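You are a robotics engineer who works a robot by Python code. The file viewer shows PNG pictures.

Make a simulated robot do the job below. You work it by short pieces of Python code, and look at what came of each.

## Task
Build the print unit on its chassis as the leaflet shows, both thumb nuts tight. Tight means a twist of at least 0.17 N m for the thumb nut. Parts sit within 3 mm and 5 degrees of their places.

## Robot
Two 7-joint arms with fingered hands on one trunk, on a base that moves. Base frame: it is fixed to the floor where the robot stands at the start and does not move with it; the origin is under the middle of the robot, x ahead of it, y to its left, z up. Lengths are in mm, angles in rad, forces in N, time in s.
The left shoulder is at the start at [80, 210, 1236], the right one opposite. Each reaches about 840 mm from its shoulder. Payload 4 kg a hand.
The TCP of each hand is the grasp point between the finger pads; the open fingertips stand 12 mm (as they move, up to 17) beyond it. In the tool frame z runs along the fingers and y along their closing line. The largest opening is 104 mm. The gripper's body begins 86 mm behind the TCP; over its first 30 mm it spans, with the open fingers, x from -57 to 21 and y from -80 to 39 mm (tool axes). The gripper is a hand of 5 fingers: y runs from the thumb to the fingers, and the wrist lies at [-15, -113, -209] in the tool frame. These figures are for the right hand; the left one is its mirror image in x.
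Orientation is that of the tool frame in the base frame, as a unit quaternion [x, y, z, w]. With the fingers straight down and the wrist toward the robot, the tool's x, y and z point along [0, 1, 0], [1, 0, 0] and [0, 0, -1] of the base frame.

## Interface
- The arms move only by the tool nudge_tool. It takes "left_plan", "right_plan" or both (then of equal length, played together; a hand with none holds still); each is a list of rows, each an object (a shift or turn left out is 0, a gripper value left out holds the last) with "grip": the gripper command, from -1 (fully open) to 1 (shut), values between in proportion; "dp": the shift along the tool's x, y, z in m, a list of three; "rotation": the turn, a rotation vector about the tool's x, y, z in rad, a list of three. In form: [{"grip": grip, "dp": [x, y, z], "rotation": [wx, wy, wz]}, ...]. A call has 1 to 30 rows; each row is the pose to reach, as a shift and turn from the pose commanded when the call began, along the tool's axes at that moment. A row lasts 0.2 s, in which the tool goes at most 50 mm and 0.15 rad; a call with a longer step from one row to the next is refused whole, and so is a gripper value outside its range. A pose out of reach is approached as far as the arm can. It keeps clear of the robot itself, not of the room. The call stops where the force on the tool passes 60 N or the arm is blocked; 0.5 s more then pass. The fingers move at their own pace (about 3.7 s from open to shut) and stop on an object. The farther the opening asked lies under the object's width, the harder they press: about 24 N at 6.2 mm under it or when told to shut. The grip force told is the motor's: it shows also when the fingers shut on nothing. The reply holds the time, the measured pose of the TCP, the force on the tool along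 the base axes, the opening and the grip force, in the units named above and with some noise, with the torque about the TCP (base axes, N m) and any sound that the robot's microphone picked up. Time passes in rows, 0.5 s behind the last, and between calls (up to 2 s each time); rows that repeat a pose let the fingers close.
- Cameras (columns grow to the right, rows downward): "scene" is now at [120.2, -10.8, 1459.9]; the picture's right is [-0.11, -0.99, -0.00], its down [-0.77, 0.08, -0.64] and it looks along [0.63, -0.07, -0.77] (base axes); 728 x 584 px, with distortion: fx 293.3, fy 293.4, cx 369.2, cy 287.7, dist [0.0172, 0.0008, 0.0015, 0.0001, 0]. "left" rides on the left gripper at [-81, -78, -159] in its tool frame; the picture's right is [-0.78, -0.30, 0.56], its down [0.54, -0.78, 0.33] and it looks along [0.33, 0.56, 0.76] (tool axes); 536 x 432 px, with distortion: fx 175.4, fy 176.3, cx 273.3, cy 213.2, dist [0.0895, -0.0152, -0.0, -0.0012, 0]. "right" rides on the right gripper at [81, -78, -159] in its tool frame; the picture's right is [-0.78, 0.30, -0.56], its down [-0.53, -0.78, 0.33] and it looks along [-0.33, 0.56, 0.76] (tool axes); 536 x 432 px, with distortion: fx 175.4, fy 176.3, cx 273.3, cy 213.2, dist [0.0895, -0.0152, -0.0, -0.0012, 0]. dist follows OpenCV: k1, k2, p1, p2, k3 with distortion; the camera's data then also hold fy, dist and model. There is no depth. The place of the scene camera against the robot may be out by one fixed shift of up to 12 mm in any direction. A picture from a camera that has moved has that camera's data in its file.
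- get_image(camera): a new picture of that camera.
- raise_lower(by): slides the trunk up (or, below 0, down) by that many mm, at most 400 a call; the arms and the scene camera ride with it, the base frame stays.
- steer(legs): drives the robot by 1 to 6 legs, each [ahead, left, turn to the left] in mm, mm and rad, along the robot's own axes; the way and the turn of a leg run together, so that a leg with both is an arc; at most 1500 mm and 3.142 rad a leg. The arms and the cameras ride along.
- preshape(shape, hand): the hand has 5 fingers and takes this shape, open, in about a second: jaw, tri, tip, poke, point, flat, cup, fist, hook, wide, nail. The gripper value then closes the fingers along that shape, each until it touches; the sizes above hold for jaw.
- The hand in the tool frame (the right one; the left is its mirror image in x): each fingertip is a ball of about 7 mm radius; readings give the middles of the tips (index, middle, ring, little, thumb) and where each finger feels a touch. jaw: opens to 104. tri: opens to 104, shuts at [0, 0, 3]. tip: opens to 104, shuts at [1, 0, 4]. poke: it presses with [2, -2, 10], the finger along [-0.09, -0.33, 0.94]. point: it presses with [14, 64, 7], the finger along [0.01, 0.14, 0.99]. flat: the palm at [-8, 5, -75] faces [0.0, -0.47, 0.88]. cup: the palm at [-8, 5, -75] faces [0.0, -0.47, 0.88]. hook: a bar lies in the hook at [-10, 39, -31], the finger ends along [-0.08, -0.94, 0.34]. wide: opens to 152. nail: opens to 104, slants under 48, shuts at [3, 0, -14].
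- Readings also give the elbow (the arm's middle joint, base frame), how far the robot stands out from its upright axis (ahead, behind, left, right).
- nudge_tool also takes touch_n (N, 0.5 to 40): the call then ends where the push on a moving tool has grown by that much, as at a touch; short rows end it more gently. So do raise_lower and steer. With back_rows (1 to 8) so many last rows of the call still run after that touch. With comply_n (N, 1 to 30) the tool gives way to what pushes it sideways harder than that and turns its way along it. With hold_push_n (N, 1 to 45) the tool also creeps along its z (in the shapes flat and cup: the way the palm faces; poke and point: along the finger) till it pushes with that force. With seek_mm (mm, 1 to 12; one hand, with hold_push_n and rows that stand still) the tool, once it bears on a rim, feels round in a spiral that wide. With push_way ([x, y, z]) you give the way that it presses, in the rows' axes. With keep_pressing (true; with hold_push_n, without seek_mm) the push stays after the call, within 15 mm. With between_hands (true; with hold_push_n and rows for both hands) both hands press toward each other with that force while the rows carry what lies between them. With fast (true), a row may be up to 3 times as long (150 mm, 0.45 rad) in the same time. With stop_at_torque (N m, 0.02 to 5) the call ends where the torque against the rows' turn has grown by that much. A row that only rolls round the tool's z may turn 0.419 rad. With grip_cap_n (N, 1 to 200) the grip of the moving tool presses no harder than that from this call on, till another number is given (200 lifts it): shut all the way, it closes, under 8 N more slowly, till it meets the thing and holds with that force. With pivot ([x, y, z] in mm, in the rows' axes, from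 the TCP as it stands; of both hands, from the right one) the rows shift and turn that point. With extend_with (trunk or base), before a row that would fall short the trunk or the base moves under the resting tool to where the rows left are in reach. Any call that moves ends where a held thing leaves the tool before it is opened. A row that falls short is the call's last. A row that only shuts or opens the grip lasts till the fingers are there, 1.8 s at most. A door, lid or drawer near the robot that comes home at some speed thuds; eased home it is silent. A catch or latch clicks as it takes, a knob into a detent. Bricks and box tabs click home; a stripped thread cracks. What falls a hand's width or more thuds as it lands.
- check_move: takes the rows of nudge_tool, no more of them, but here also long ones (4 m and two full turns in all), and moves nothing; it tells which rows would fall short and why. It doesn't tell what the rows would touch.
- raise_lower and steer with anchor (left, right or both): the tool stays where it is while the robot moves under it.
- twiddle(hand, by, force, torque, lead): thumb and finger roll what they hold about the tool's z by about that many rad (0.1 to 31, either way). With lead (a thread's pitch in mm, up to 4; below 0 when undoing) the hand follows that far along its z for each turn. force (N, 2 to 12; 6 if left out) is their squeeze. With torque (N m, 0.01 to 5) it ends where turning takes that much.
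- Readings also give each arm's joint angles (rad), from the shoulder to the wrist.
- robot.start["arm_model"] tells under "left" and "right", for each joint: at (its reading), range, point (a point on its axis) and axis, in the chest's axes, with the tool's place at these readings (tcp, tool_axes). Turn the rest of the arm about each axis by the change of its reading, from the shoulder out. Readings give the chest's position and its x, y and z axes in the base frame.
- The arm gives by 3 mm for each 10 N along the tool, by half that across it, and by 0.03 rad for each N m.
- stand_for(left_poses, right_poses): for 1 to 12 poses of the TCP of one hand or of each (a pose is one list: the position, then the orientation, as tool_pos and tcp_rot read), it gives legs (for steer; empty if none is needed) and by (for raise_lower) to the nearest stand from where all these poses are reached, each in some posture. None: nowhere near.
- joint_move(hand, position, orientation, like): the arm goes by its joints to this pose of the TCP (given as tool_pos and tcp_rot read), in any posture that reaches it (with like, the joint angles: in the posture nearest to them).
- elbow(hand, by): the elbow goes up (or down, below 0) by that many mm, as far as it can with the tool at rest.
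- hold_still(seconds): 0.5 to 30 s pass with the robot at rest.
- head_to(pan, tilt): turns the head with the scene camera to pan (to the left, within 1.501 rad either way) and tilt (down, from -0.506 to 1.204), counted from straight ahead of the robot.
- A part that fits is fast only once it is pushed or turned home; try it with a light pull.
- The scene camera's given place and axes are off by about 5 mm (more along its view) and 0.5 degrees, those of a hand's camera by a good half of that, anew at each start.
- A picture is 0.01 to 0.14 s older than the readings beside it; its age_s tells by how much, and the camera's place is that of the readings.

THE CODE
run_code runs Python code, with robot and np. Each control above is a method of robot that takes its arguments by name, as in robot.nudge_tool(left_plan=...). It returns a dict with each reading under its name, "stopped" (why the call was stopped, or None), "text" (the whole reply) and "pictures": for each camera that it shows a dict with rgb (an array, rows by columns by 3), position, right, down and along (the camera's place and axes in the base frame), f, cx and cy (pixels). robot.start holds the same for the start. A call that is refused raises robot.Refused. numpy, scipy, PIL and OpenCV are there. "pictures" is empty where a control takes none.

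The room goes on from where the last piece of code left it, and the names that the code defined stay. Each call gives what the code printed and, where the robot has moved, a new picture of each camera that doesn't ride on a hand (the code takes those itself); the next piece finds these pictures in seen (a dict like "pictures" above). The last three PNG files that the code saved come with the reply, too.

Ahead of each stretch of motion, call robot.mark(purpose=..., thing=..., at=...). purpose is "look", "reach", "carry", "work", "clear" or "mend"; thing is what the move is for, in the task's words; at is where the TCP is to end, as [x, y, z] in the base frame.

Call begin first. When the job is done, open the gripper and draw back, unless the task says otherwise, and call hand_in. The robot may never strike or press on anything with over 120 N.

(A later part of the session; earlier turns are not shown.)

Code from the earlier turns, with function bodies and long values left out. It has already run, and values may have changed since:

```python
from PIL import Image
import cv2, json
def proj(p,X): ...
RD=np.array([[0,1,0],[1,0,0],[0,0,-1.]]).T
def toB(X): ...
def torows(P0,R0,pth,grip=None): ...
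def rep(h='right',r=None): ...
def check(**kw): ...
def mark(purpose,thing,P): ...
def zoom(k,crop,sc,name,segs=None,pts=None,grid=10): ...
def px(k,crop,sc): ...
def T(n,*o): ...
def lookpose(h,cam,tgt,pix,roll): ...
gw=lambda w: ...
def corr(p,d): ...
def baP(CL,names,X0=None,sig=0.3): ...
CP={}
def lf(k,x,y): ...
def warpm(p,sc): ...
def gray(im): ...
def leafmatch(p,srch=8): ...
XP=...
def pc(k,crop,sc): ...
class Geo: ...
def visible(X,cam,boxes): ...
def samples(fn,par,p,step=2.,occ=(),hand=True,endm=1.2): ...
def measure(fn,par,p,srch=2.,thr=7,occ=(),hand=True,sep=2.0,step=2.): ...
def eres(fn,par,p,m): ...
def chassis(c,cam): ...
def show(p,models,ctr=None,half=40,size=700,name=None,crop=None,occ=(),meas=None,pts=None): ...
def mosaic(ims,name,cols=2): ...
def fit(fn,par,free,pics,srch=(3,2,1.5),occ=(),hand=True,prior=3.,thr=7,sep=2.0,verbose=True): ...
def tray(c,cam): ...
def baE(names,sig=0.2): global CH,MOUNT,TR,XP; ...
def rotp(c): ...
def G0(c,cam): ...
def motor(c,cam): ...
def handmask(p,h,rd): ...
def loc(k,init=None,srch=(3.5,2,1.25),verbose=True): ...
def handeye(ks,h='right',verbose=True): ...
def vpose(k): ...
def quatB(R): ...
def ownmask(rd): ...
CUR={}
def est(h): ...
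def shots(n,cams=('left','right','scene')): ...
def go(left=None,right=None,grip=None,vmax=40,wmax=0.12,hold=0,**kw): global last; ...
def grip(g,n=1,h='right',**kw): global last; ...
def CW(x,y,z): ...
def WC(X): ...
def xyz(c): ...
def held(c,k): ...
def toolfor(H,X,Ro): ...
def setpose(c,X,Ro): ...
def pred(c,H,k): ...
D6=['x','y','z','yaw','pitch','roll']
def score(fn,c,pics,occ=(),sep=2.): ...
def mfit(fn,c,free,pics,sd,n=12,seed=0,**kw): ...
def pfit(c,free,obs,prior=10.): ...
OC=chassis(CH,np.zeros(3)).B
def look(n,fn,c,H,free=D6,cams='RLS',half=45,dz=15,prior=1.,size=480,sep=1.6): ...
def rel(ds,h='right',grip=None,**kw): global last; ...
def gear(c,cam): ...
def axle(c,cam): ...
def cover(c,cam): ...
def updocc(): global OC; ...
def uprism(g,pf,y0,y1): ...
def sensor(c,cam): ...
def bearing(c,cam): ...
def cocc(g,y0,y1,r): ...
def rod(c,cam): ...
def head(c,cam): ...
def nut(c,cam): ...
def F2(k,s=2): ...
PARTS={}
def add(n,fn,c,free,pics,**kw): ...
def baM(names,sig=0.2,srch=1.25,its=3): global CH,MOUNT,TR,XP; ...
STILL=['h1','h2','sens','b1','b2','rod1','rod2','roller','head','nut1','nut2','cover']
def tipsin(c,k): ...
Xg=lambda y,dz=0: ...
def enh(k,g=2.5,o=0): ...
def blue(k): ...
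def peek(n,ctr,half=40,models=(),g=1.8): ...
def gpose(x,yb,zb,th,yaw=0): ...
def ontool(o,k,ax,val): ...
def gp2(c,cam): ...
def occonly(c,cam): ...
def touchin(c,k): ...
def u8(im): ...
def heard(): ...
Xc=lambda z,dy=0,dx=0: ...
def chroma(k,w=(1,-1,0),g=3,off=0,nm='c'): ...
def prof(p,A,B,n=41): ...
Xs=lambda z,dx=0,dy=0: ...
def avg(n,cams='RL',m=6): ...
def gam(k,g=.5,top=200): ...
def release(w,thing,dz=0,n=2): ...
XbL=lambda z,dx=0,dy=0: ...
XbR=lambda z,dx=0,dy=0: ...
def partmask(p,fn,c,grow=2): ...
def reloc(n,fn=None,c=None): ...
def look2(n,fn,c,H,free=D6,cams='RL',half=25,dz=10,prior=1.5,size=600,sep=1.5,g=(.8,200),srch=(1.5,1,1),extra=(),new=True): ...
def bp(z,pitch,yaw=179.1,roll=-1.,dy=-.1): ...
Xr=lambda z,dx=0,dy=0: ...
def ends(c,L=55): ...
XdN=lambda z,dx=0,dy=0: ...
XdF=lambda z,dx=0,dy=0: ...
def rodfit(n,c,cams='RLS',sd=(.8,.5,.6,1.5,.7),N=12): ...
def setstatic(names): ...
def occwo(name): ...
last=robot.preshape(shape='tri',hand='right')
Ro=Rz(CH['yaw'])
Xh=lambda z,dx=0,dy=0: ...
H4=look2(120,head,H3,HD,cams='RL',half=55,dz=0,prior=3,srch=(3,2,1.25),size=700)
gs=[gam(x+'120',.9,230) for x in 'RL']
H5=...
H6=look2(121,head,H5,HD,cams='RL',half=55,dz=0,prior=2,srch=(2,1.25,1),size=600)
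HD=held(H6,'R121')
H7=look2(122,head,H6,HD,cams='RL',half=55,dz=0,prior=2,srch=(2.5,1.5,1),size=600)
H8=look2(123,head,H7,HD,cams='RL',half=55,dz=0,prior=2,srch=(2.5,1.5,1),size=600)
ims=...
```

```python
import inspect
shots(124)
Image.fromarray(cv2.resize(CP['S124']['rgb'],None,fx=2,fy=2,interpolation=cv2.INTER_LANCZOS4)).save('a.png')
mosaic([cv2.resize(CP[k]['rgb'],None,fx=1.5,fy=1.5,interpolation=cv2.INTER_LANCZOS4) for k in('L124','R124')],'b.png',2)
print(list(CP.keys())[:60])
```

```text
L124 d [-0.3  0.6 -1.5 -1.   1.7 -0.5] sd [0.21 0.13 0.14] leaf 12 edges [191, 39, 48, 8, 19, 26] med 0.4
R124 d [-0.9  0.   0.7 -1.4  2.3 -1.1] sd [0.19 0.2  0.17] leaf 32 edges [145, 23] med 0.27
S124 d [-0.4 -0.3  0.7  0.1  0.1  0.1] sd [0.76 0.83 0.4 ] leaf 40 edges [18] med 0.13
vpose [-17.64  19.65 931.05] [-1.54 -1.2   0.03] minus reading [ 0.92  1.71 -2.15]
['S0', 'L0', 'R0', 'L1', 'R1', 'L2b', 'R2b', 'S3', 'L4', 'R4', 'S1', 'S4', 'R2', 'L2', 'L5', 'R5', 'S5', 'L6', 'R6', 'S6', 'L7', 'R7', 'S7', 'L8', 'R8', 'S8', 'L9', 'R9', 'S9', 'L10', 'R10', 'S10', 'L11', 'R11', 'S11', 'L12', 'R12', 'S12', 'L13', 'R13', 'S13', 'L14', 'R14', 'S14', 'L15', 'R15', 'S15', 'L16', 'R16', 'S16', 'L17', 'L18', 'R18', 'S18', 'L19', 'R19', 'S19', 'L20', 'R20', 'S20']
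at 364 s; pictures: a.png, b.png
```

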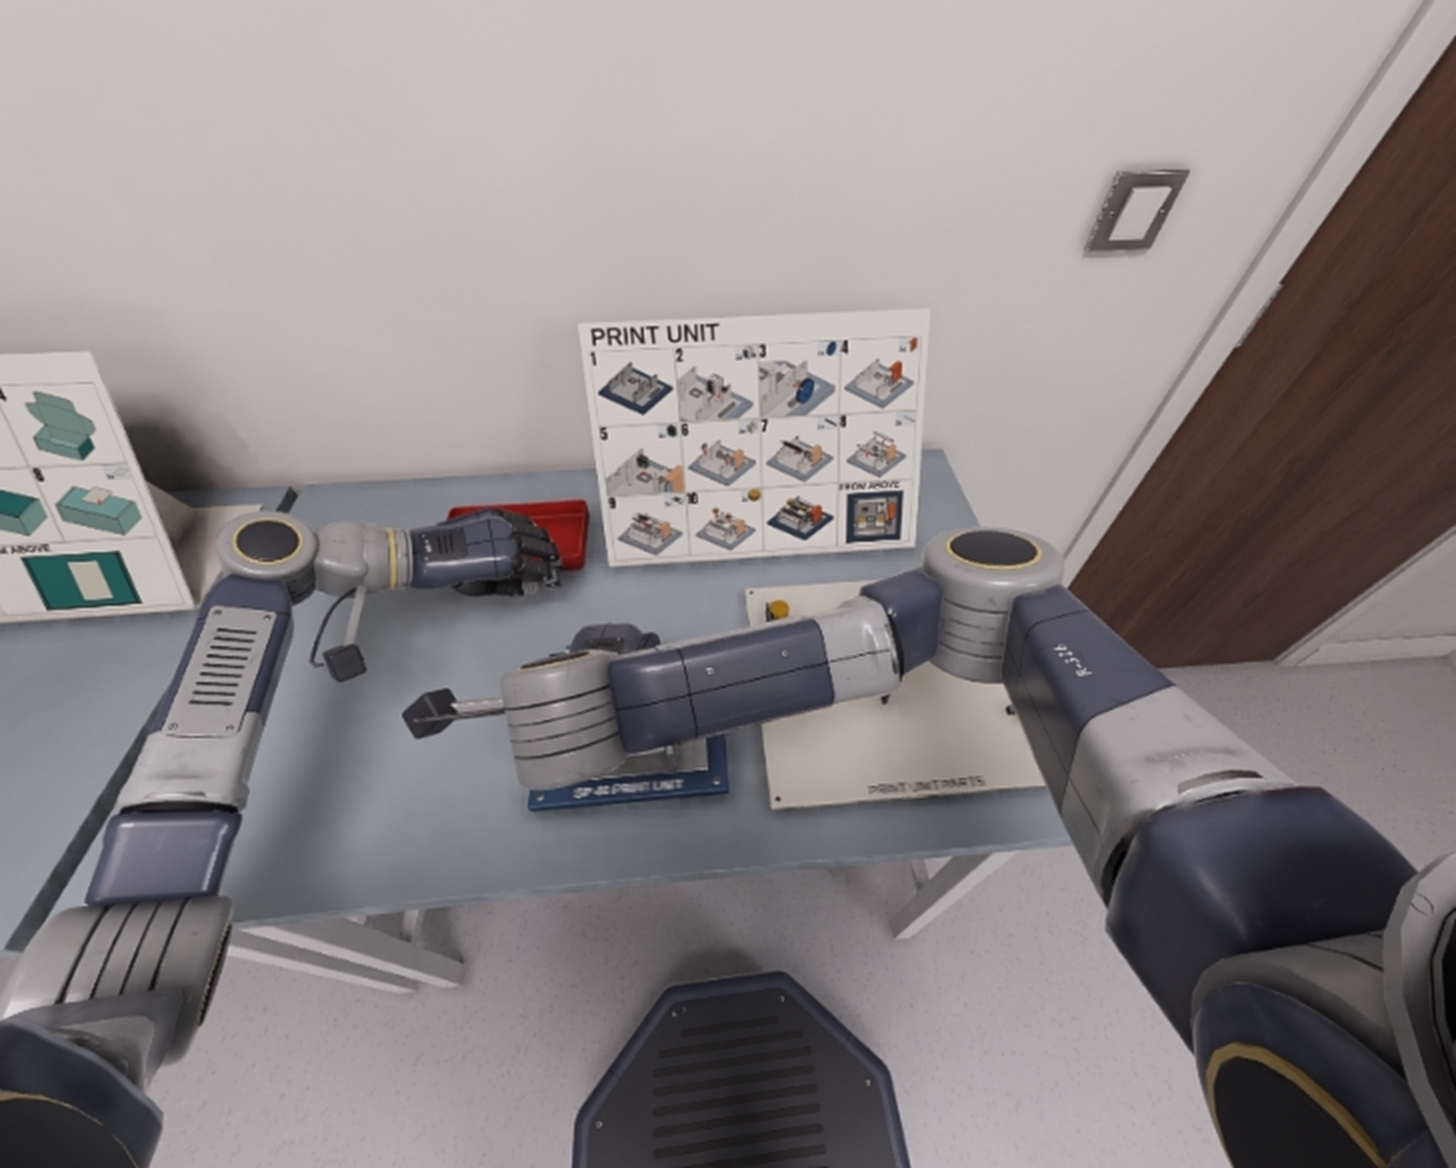

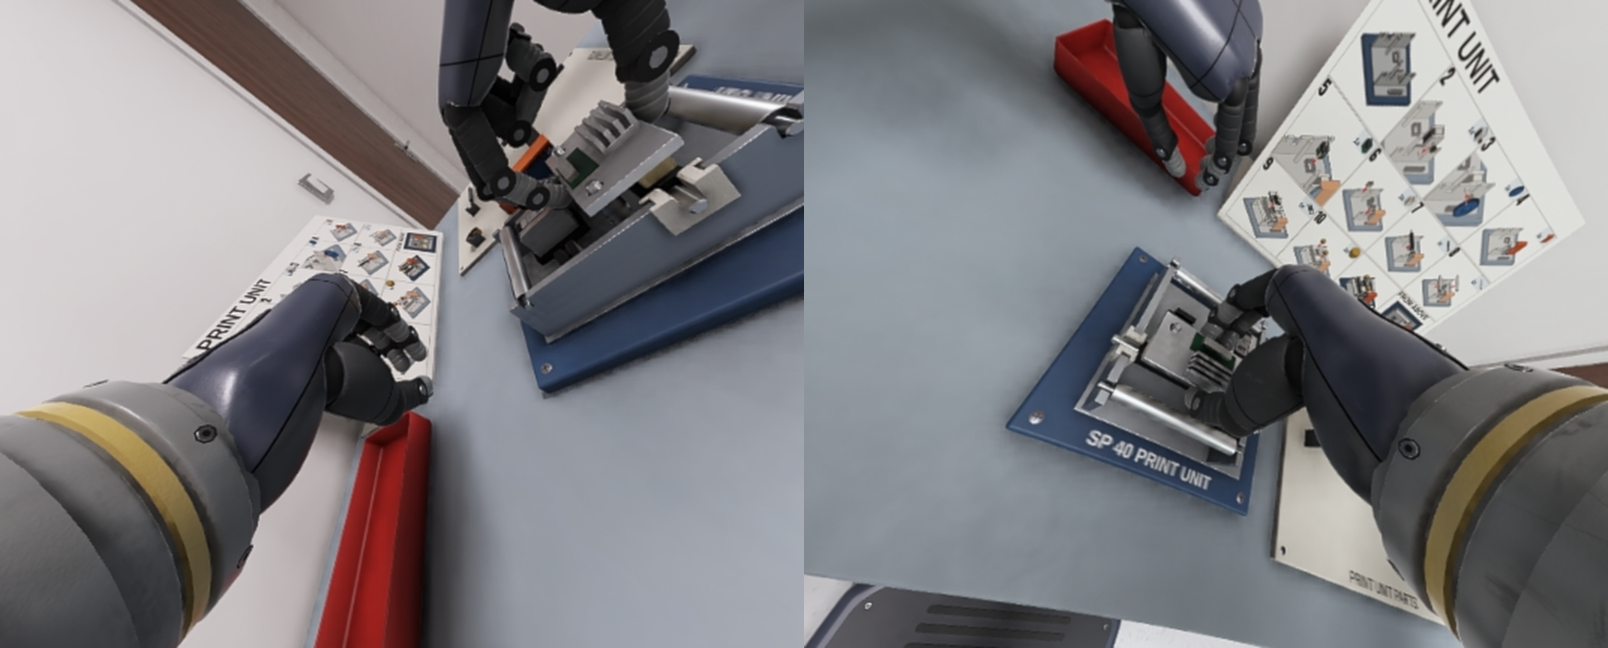

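```python
X=np.array(list(XP.values()));c0=X.mean(0);u,s,vt=np.linalg.svd(X-c0);nrm=vt[2];ex=np.cross([0,0,1],nrm);ex/=np.linalg.norm(ex)
if ex[1]>0: ex=-ex
ey=np.cross(nrm,ex)
if ey[2]>0: ey=-ey
print(c0,ex,ey,((X-c0)@ex).min(),((X-c0)@ex).max(),((X-c0)@ey).min(),((X-c0)@ey).max())
def rectl(k,a0,a1,b0,b1,sc=4):
    A,B=np.meshgrid(np.arange(a0,a1,1/sc),np.arange(b0,b1,1/sc));Q=c0+A[...,None]*ex+B[...,None]*ey
    uv=proj(CP[k],Q.reshape(-1,3)).reshape(A.shape+(2,)).astype(np.float32)
    return cv2.remap(np.asarray(CP[k].get('avg',CP[k]['rgb'])).astype(np.float32),uv[...,0],uv[...,1],cv2.INTER_LANCZOS4).clip(0,255).astype(np.uint8)
Image.fromarray(rectl('S124',-220,220,-190,190,2)).save('a.png')
# find pictures with the best resolution on panel 10
pc10=c0+(-45)*ex+95*ey
res=[]
for k,p in CP.items():
    try:
        if (pc10-p['position'])@np.array(p['along'])<30: continue
        q=proj(p,np.array([pc10,pc10+10*ex,pc10+10*ey]))
        h,w=p['rgb'].shape[:2]
        if not(20<q[0,0]<w-20 and 20<q[0,1]<h-20): continue
        if p.get('hm') is not None and p['hm'][int(q[0,1]),int(q[0,0])]: continue
        res.append((abs(np.linalg.det(q[1:]-q[0]))**.5,k))
    except Exception as e: pass
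res.sort(reverse=True);print(res[:12])
mosaic([rectl(k,-190,190,40,160,4) for s,k in res[:3]],'b.png',1)
```

```text
[ 245.229 -158.064  972.778] [ 0.076 -0.997  0.   ] [-0.868 -0.066 -0.492] -278.6716715751914 282.3393533901623 -177.35045601946254 379.1128789144267
[(np.float64(18.091730283418677), 'R77'), (np.float64(10.209554842089615), 'R60'), (np.float64(10.179978828817138), 'R61'), (np.float64(10.133556523777738), 'R59'), (np.float64(9.842892393834665), 'R58'), (np.float64(9.743436278528309), 'R57'), (np.float64(9.338338027384243), 'R85'), (np.float64(9.335401291696481), 'R84'), (np.float64(9.048264935139716), 'R83'), (np.float64(8.85911211033387), 'R82'), (np.float64(8.836475102689645), 'R87'), (np.float64(8.816893736532329), 'R88')]
at 364 s; pictures: a.png, b.png
```

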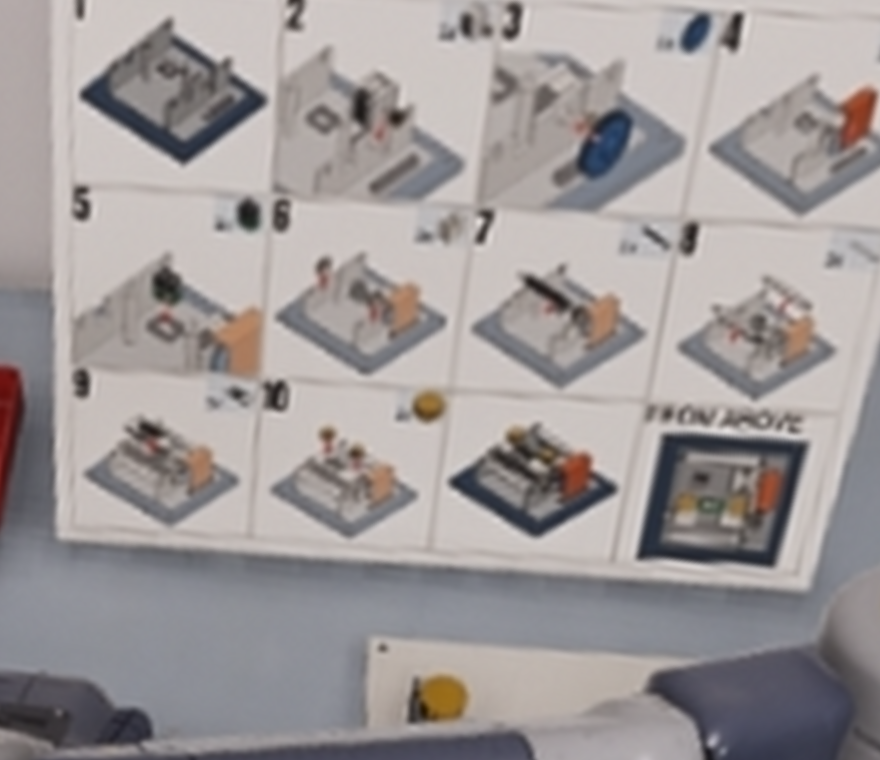

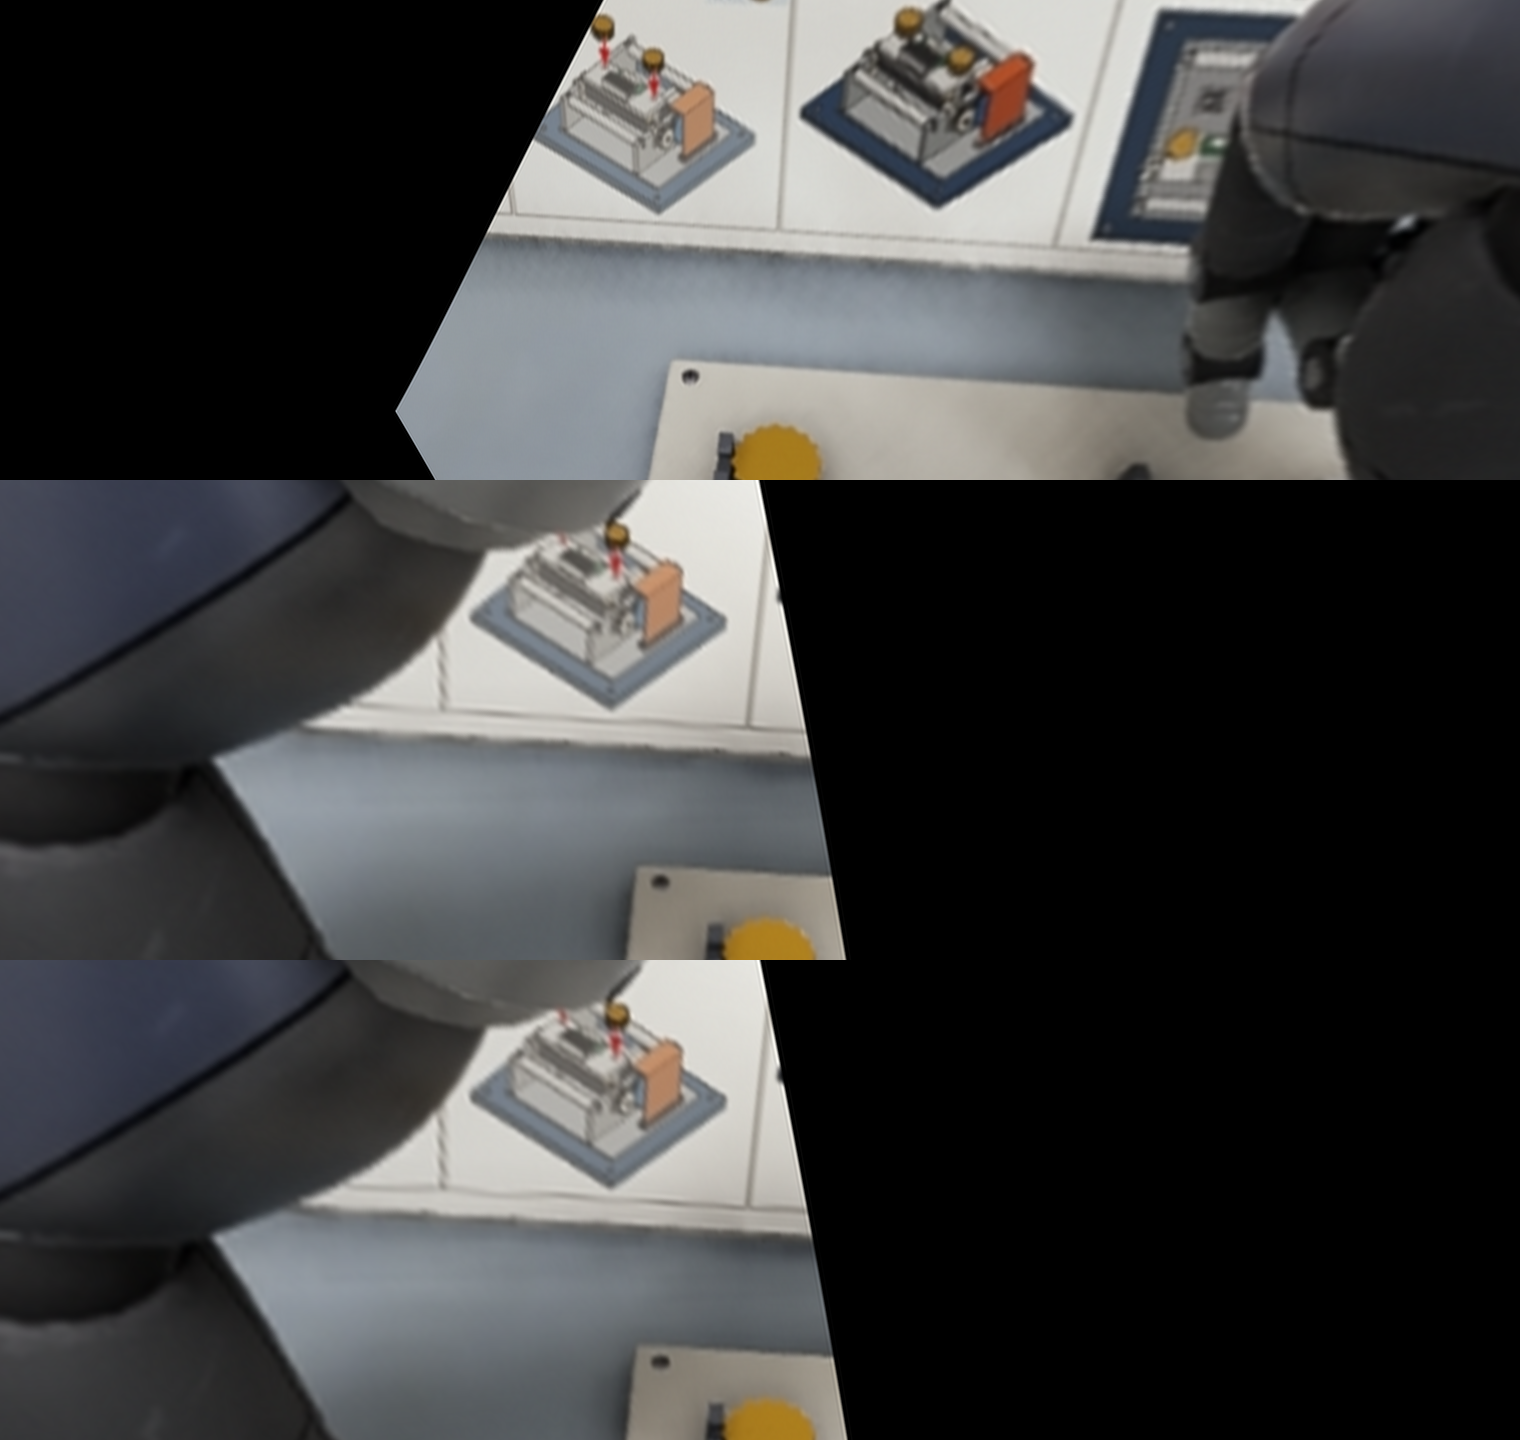

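```python
release(48,'print head',dz=.5)
print(last.get('right_touch'),last['right_fingertips'])
assert not any(last.get('right_touch') or [])
P0,R0=est('right')
mark('clear','print head',P0+[0,0,45])
go(right=[(P0+[0,0,45],R0)],vmax=14)
H9=look2(125,head,H8,None,half=50,dz=0)
```

```text
right t 366.2 P [-18.2  18.5 931.4] rot [-1.51 -1.21  0.12] F [0.6 0.  0. ] M [ 0.02 -0.03 -0.01] w 47.8 gf 0.1 stop None
    right_mean force [0.01, 0.17, 0.05]
    right joints allow a turn about the tool's z of [1.571, -4.189]
None [[9.5, 30.2, 3.9], [-9.4, 31.1, 4.1], [-24.6, -7.3, -56.5], [-37.0, -8.9, -61.7], [0.1, -32.6, 2.9]]
right t 367.7 P [-18.   17.5 977.1] rot [-1.52 -1.15  0.03] F [ 0.6 -0.1 -0.3] M [0.02 0.01 0.01] w 47.6 gf 0.0 stop None
    right joints allow a turn about the tool's z of [1.571, -4.189]
L125 d [-0.6  0.5 -1.6 -0.9  2.1  0.2] sd [0.21 0.11 0.15] leaf 12 edges [239, 59, 66, 8, 5, 19, 42] med 0.43
R125 d [-1.4 -1.5  0.7 -0.3  0.7 -1.2] sd [0.27 0.27 0.18] leaf 29 edges [125, 26, 1] med 0.25
S125 d [-0.5 -0.4  0.9  0.   0.3  0.4] sd [0.7  0.82 0.36] leaf 40 edges [24, 20] med 0.21
vpose [-18.11  19.62 976.12] [-1.55 -1.13  0.09] minus reading [-0.14  2.11 -0.98]
R125 d [-1.3 -1.6  0.7 -0.5  0.5 -1.2] sd [0.24 0.24 0.17] leaf 29 edges [136, 26, 39] med 0.25
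vpose [-18.03  19.63 976.19] [-1.56 -1.12  0.09]
pred {'x': -7.35, 'y': 18.97, 'z': 929.77, 'yaw': -1.2, 'pitch': -0.21, 'roll': -0.04}
x=-7.69(0.04) y=19.03(0.15) z=929.98(0.11) yaw=-0.59(0.10) pitch=-1.66(0.21) roll=-0.10(0.12)
[('R125', 108, 0.24), ('L125', 162, 0.18)]
in chassis frame [ -7.87  15.13 929.98]
at 368 s; pictures: scene, a.png
```

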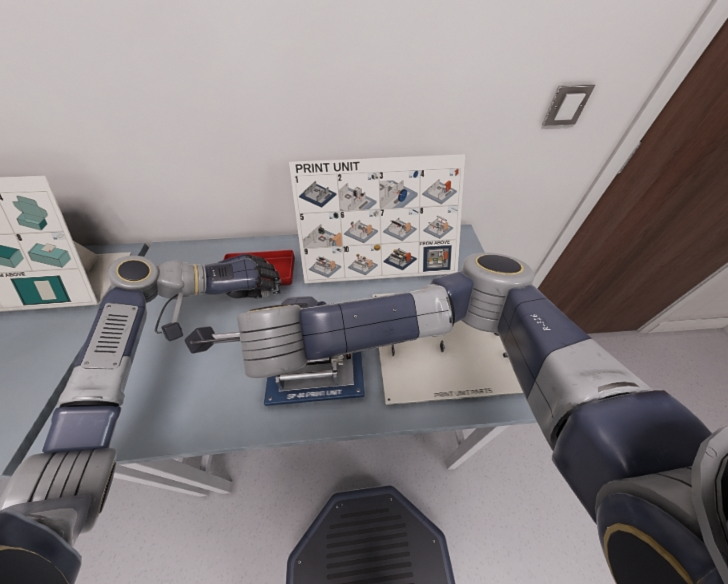

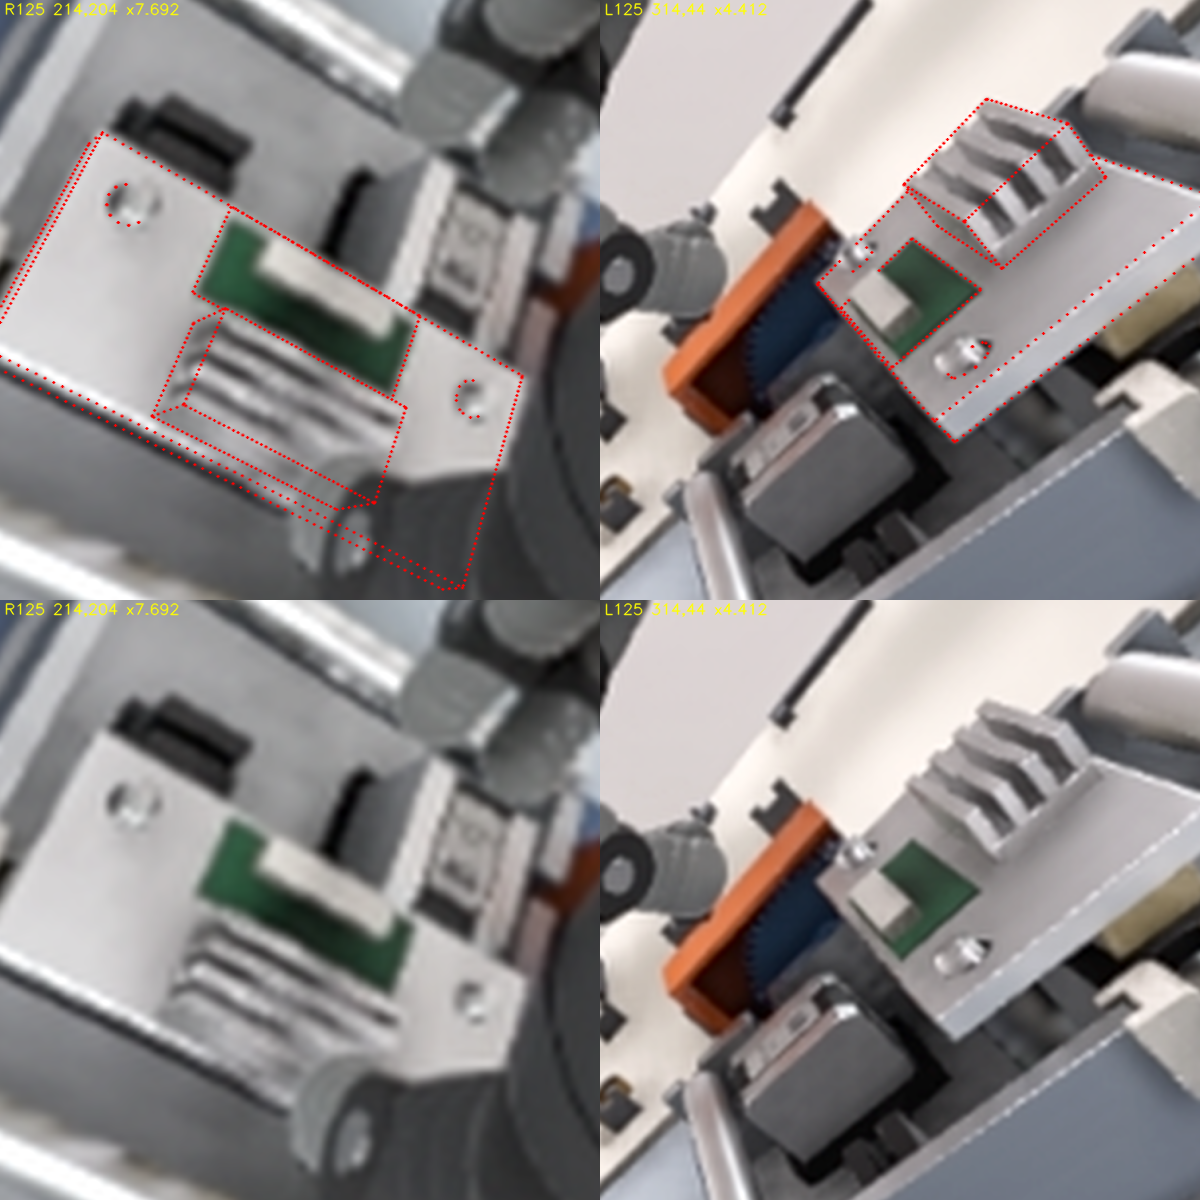

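```python
PARTS['head']=(head,H9,D6);STILL.append('head');setstatic(STILL)
def bestviews(X,n=12,mine=None,skip=()):
    out=[]
    for k,p in CP.items():
        d=np.array(X)-p['position']
        if d@np.array(p['along'])<30 or k in skip: continue
        q=proj(p,np.array([X,X+np.array([10,0,0]),X+np.array([0,10,0]),X+np.array([0,0,10])]));h,w=p['rgb'].shape[:2]
        if not(12<q[0,0]<w-12 and 12<q[0,1]<h-12): continue
        if np.degrees(np.arccos(d@np.array(p['along'])/np.linalg.norm(d)))>62: continue
        if p.get('hm') is not None and p['hm'][int(q[0,1]),int(q[0,0])]: continue
        out.append((round(float(np.linalg.norm(q[3]-q[0])),1),k,round(float(np.degrees(np.arcsin(-d[2]/np.linalg.norm(d))))),round(float(np.degrees(np.arctan2(d[1],d[0]))))))
    out.sort(reverse=True);return out[:n]
for nm,fnm in(('nut2','a.png'),('nut1','b.png')):
    c=PARTS[nm][1];bv=bestviews(xyz(c),200)
    sel=[]
    for b in bv:
        if all(abs(b[2]-s[2])+abs(b[3]-s[3])>9 for s in sel): sel.append(b)
    sel=sel[:12];print(nm,sel)
    mosaic([show(gam(b[1],.7,220),[],xyz(c)-[0,0,6],24,380) for b in sel],fnm,4)
```

```text
nut2 [(10.2, 'R102', 32, 17), (8.4, 'R80', 43, -16), (7.6, 'L2b', 37, -71), (6.5, 'R5', 37, 55), (6.3, 'R71', 52, 44), (6.0, 'R61', 60, -17), (5.4, 'R87', 51, -14), (5.0, 'L4', 19, -81), (4.5, 'R79', 79, -8), (4.0, 'R2b', 61, 69), (3.8, 'R4', 58, 79), (2.8, 'L1', 71, -83)]
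nut1 [(14.7, 'R117', 46, 51), (9.9, 'R102', 26, 14), (8.1, 'R80', 35, -11), (7.6, 'R79', 55, 0), (7.3, 'R61', 49, -9), (6.2, 'R71', 42, 30), (6.1, 'L2b', 35, -59), (5.9, 'R21', 43, -3), (5.6, 'R64', 31, 0), (4.4, 'L4', 18, -71), (3.9, 'R2b', 54, 48), (2.6, 'S0', 43, 14)]
at 368 s; pictures: a.png, b.png
```

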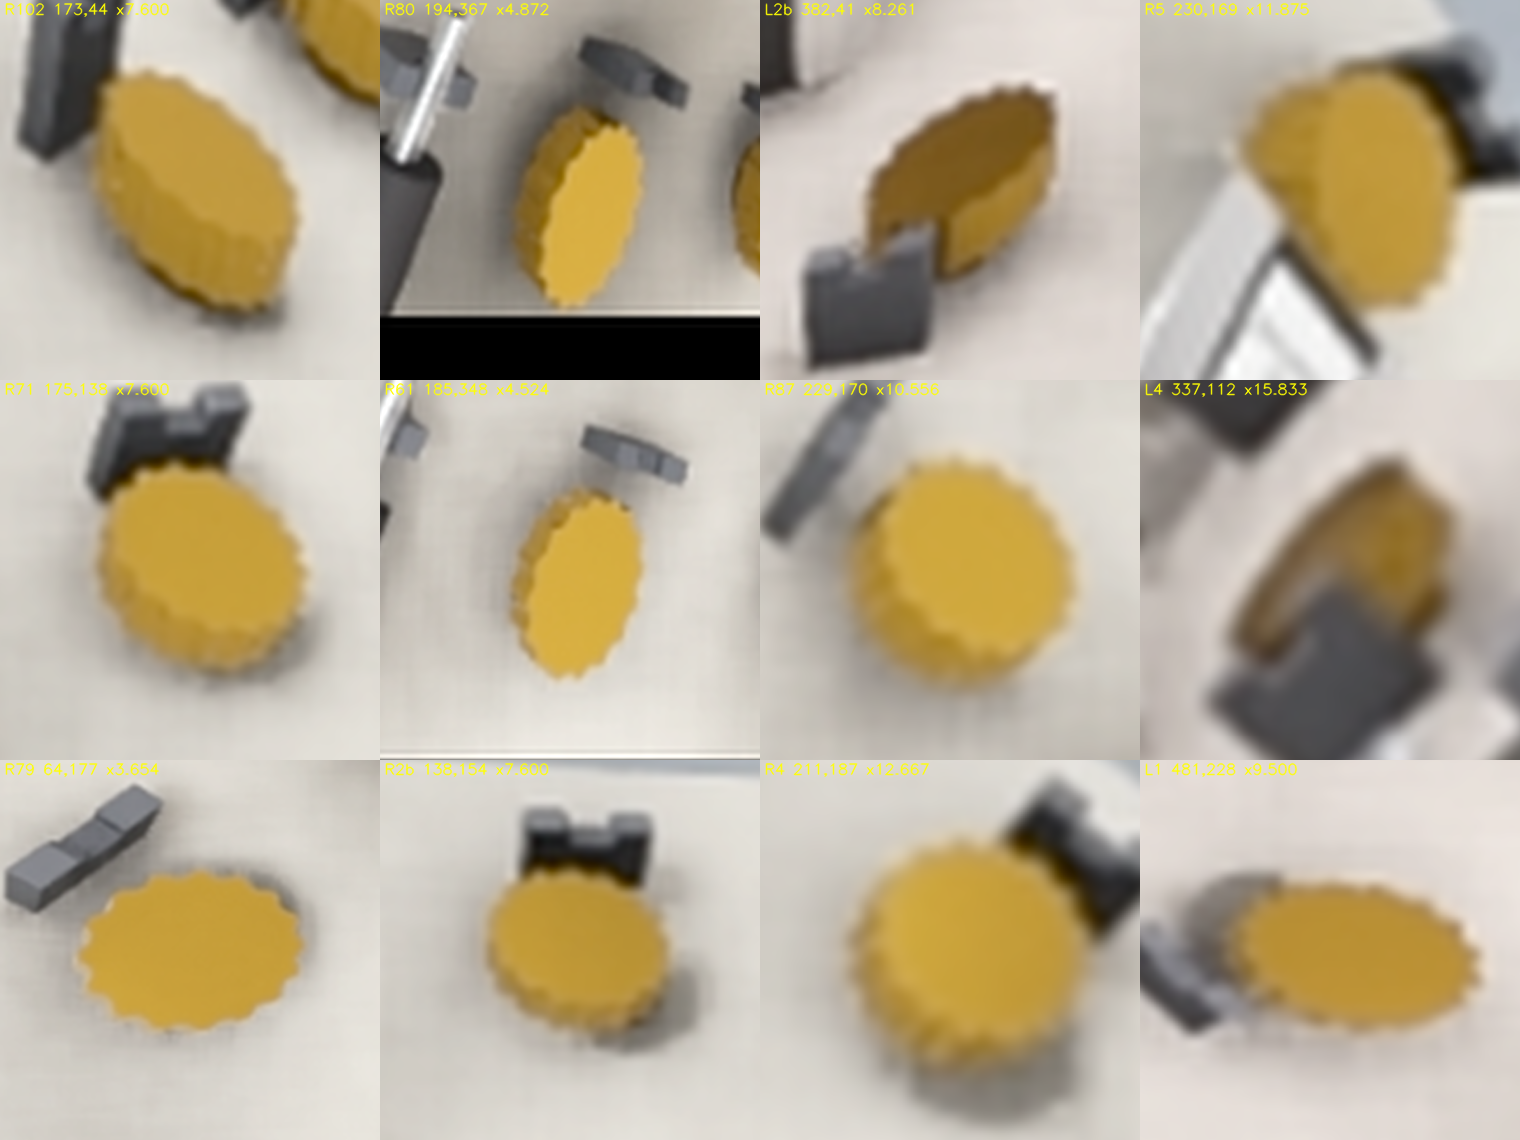

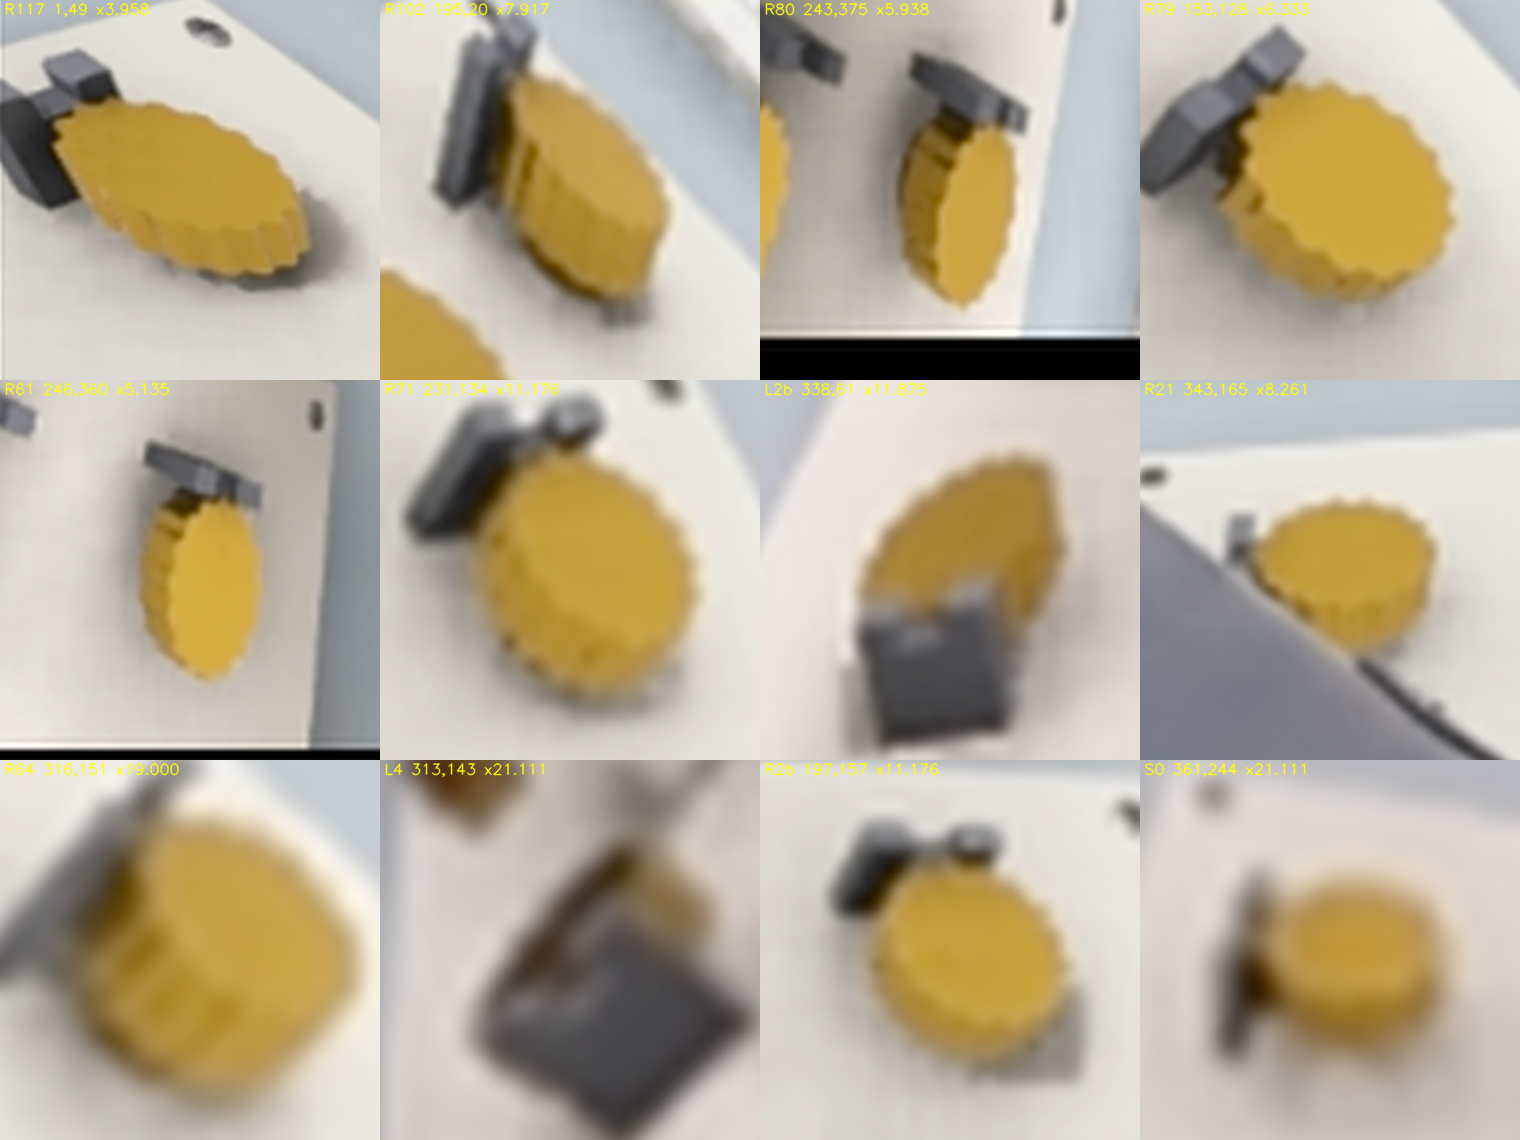

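```python
N2=dict(PARTS['nut2'][1],hub=9,h=16.3);N1=dict(PARTS['nut1'][1],hub=9,h=16.3)
v2=['R102','R80','L2b','R71','R61','R87','R79'];v1=['R117','R102','R80','R79','R61','R71','R21']
N2=fit(nut,dict(N2,hub=0),['x','y','z','r','t'],v2,srch=(1.5,1,1),sep=1.5)
N1=fit(nut,dict(N1,hub=0),['x','y','z','r','t'],v1,srch=(1.5,1,1),sep=1.5)
ims=[]
for c,vs in((N2,['R102','R80','L2b']),(N1,['R102','R80','R117'])):
    for ms in([(nut,dict(c,hub=9,h=c['z']-864.6))],[]):
        ims+=[show(gam(k,.8,220),ms,xyz(c)-[0,0,6],18,380) for k in vs]
mosaic(ims,'a.png',3)
```

```text
x=51.26(0.08) y=-176.66(0.05) z=881.17(0.12) r=12.22(0.04) t=9.75(0.22)
[('R102', 35, 0.13), ('R80', 28, 0.09), ('L2b', 28, 0.14), ('R71', 26, 0.1), ('R61', 34, 0.24), ('R87', 31, 0.13), ('R79', 43, 0.38)]
x=119.52(0.12) y=-172.66(0.06) z=881.17(0.13) r=12.22(0.05) t=9.60(0.17)
[('R117', 52, 0.31), ('R102', 33, 0.16), ('R80', 31, 0.15), ('R79', 31, 0.25), ('R61', 33, 0.17), ('R71', 32, 0.12), ('R21', 17, 0.14)]
at 368 s; pictures: a.png
```

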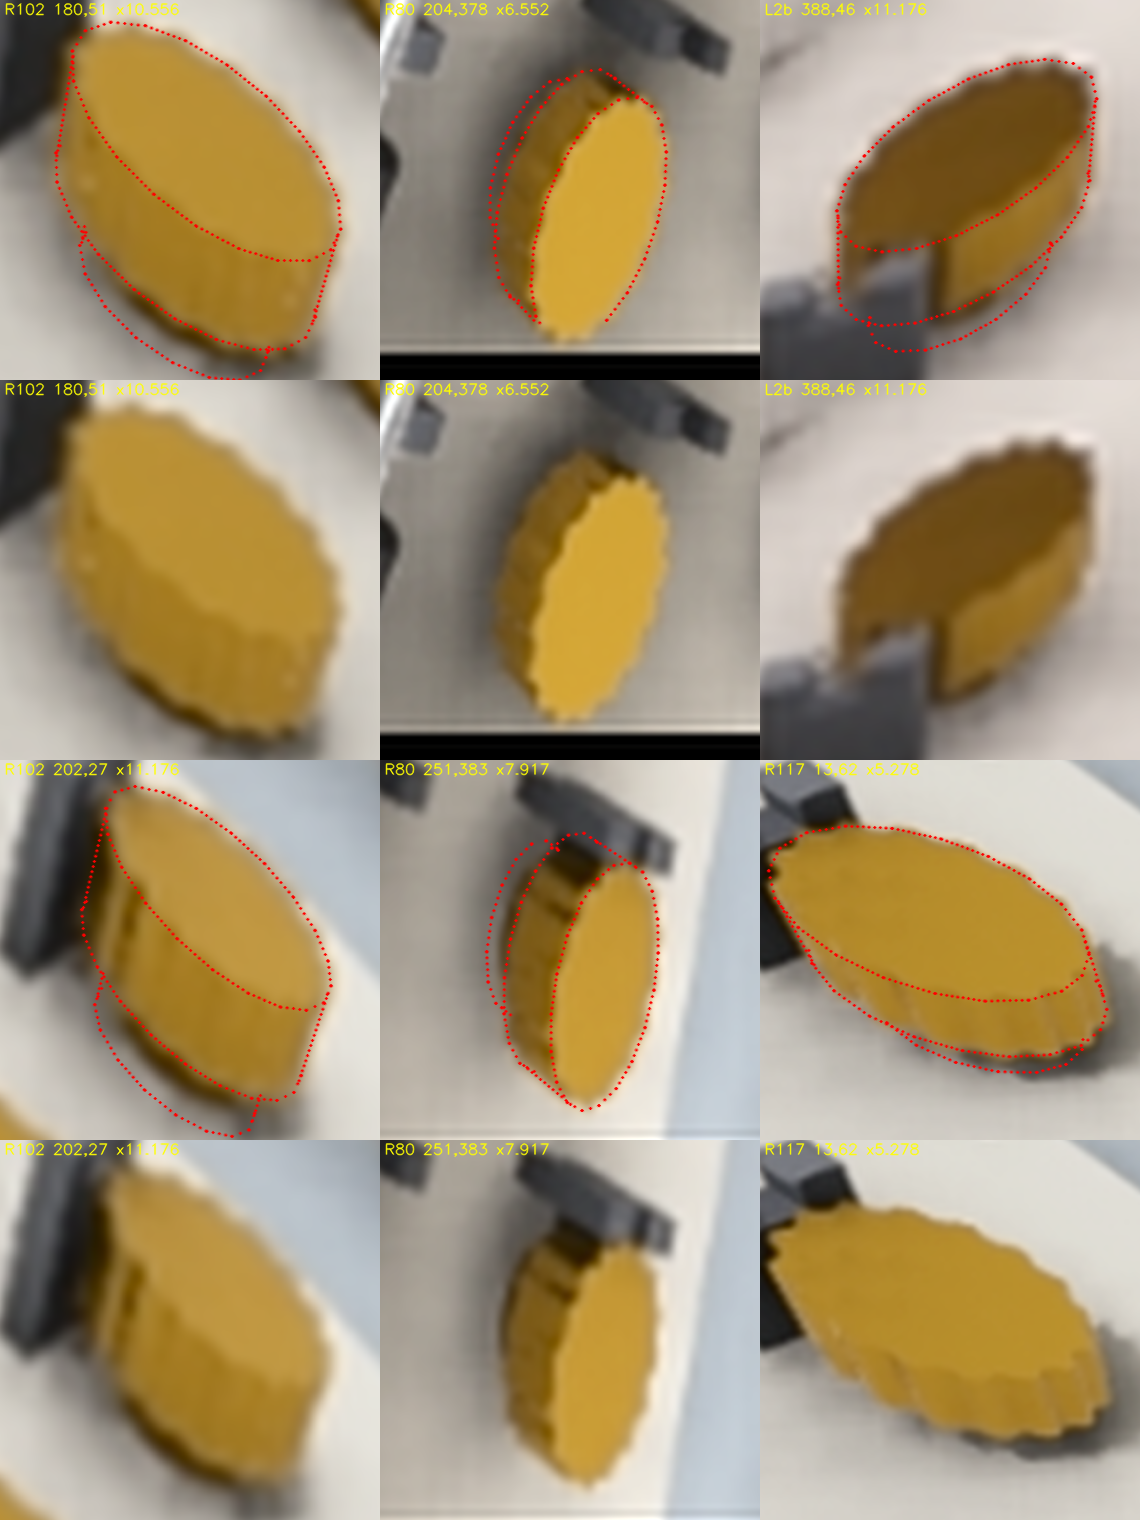

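```python
N2.update(hub=7,h=13.7,t=9.7,pitch=0,roll=0);N1.update(hub=7,h=13.7,t=9.7,pitch=0,roll=0)
PARTS['nut2']=(nut,dict(N2,hub=0),PARTS['nut2'][2]);PARTS['nut1']=(nut,dict(N1,hub=0),PARTS['nut1'][2])
PINn=np.array([0.5,-1,4.9])
Pg=xyz(N2)+[0,0,-3.5]-RD@PINn
print(Pg, RD)
Ph=Pg+[0,0,24]
mark('reach','thumb nut',Pg)
e=est('right');last=robot.preshape(shape='tip',hand='right');CUR['right']=(last['clock'],)+tuple(e);rep()
assert last['stopped'] is None
go(right=[([28,-110,974],RD),([46,-162,950],RD),(Ph,RD)],grip=gw(36),vmax=24)
shots(126)
print(last['right_fingertips'])
tipsin(N2,'R126')
mosaic([show(gam(k+'126',.8,200),ms,xyz(N2)+[0,0,8],35,600,occ=OC) for ms in([(nut,N2)],[]) for k in'RS'],'a.png',2)
```

```text
[  52.255 -177.164  882.571] [[ 0.  1.  0.]
 [ 1.  0.  0.]
 [ 0.  0. -1.]]
right t 368.6 P [-18.1  19.4 977.7] rot [-1.52 -1.15  0.03] F [-1.  -0.5  0.2] M [-0.04  0.01  0.  ] w 96.6 gf 0.1 stop None
right t 372.1 P [  54.3 -177.7  908.7] rot [0.04 0.03 0.16] F [-0.7  0.1  0.5] M [ 0.01  0.03 -0.02] w 35.0 gf 0.1 stop None
    right joints allow a turn about the tool's z of [1.92, -3.84]
L126 d [-0.9 -0.  -0.4  1.5  1.   0.4] sd [0.17 0.09 0.11] leaf 12 edges [231, 56, 67, 4, 9, 18, 42, 168] med 0.4
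R126 d [-0.4  0.2  1.2 -1.1  0.5 -0.4] sd [0.11 0.09 0.06] leaf 19 edges [121, 26, 169, 15, 12, 90, 4] med 0.37
S126 d [-0.9  0.9  0.8  1.7  0.9  0.3] sd [0.68 0.79 0.31] leaf 40 edges [136, 39, 24, 3, 15, 70] med 0.27
vpose [  53.81 -178.46  907.09] [0.05 0.09 0.19] minus reading [-0.48 -0.71 -1.61]
[[-0.7, 25.3, 3.9], [-8.8, -3.9, -46.7], [-25.4, -7.3, -56.0], [-37.0, -8.9, -61.7], [-0.3, -26.0, 3.0]]
tips in part frame [[27.8, -2.5, 22.0], [-23.5, -2.1, 23.0]]
at 372 s; pictures: scene, a.png
```

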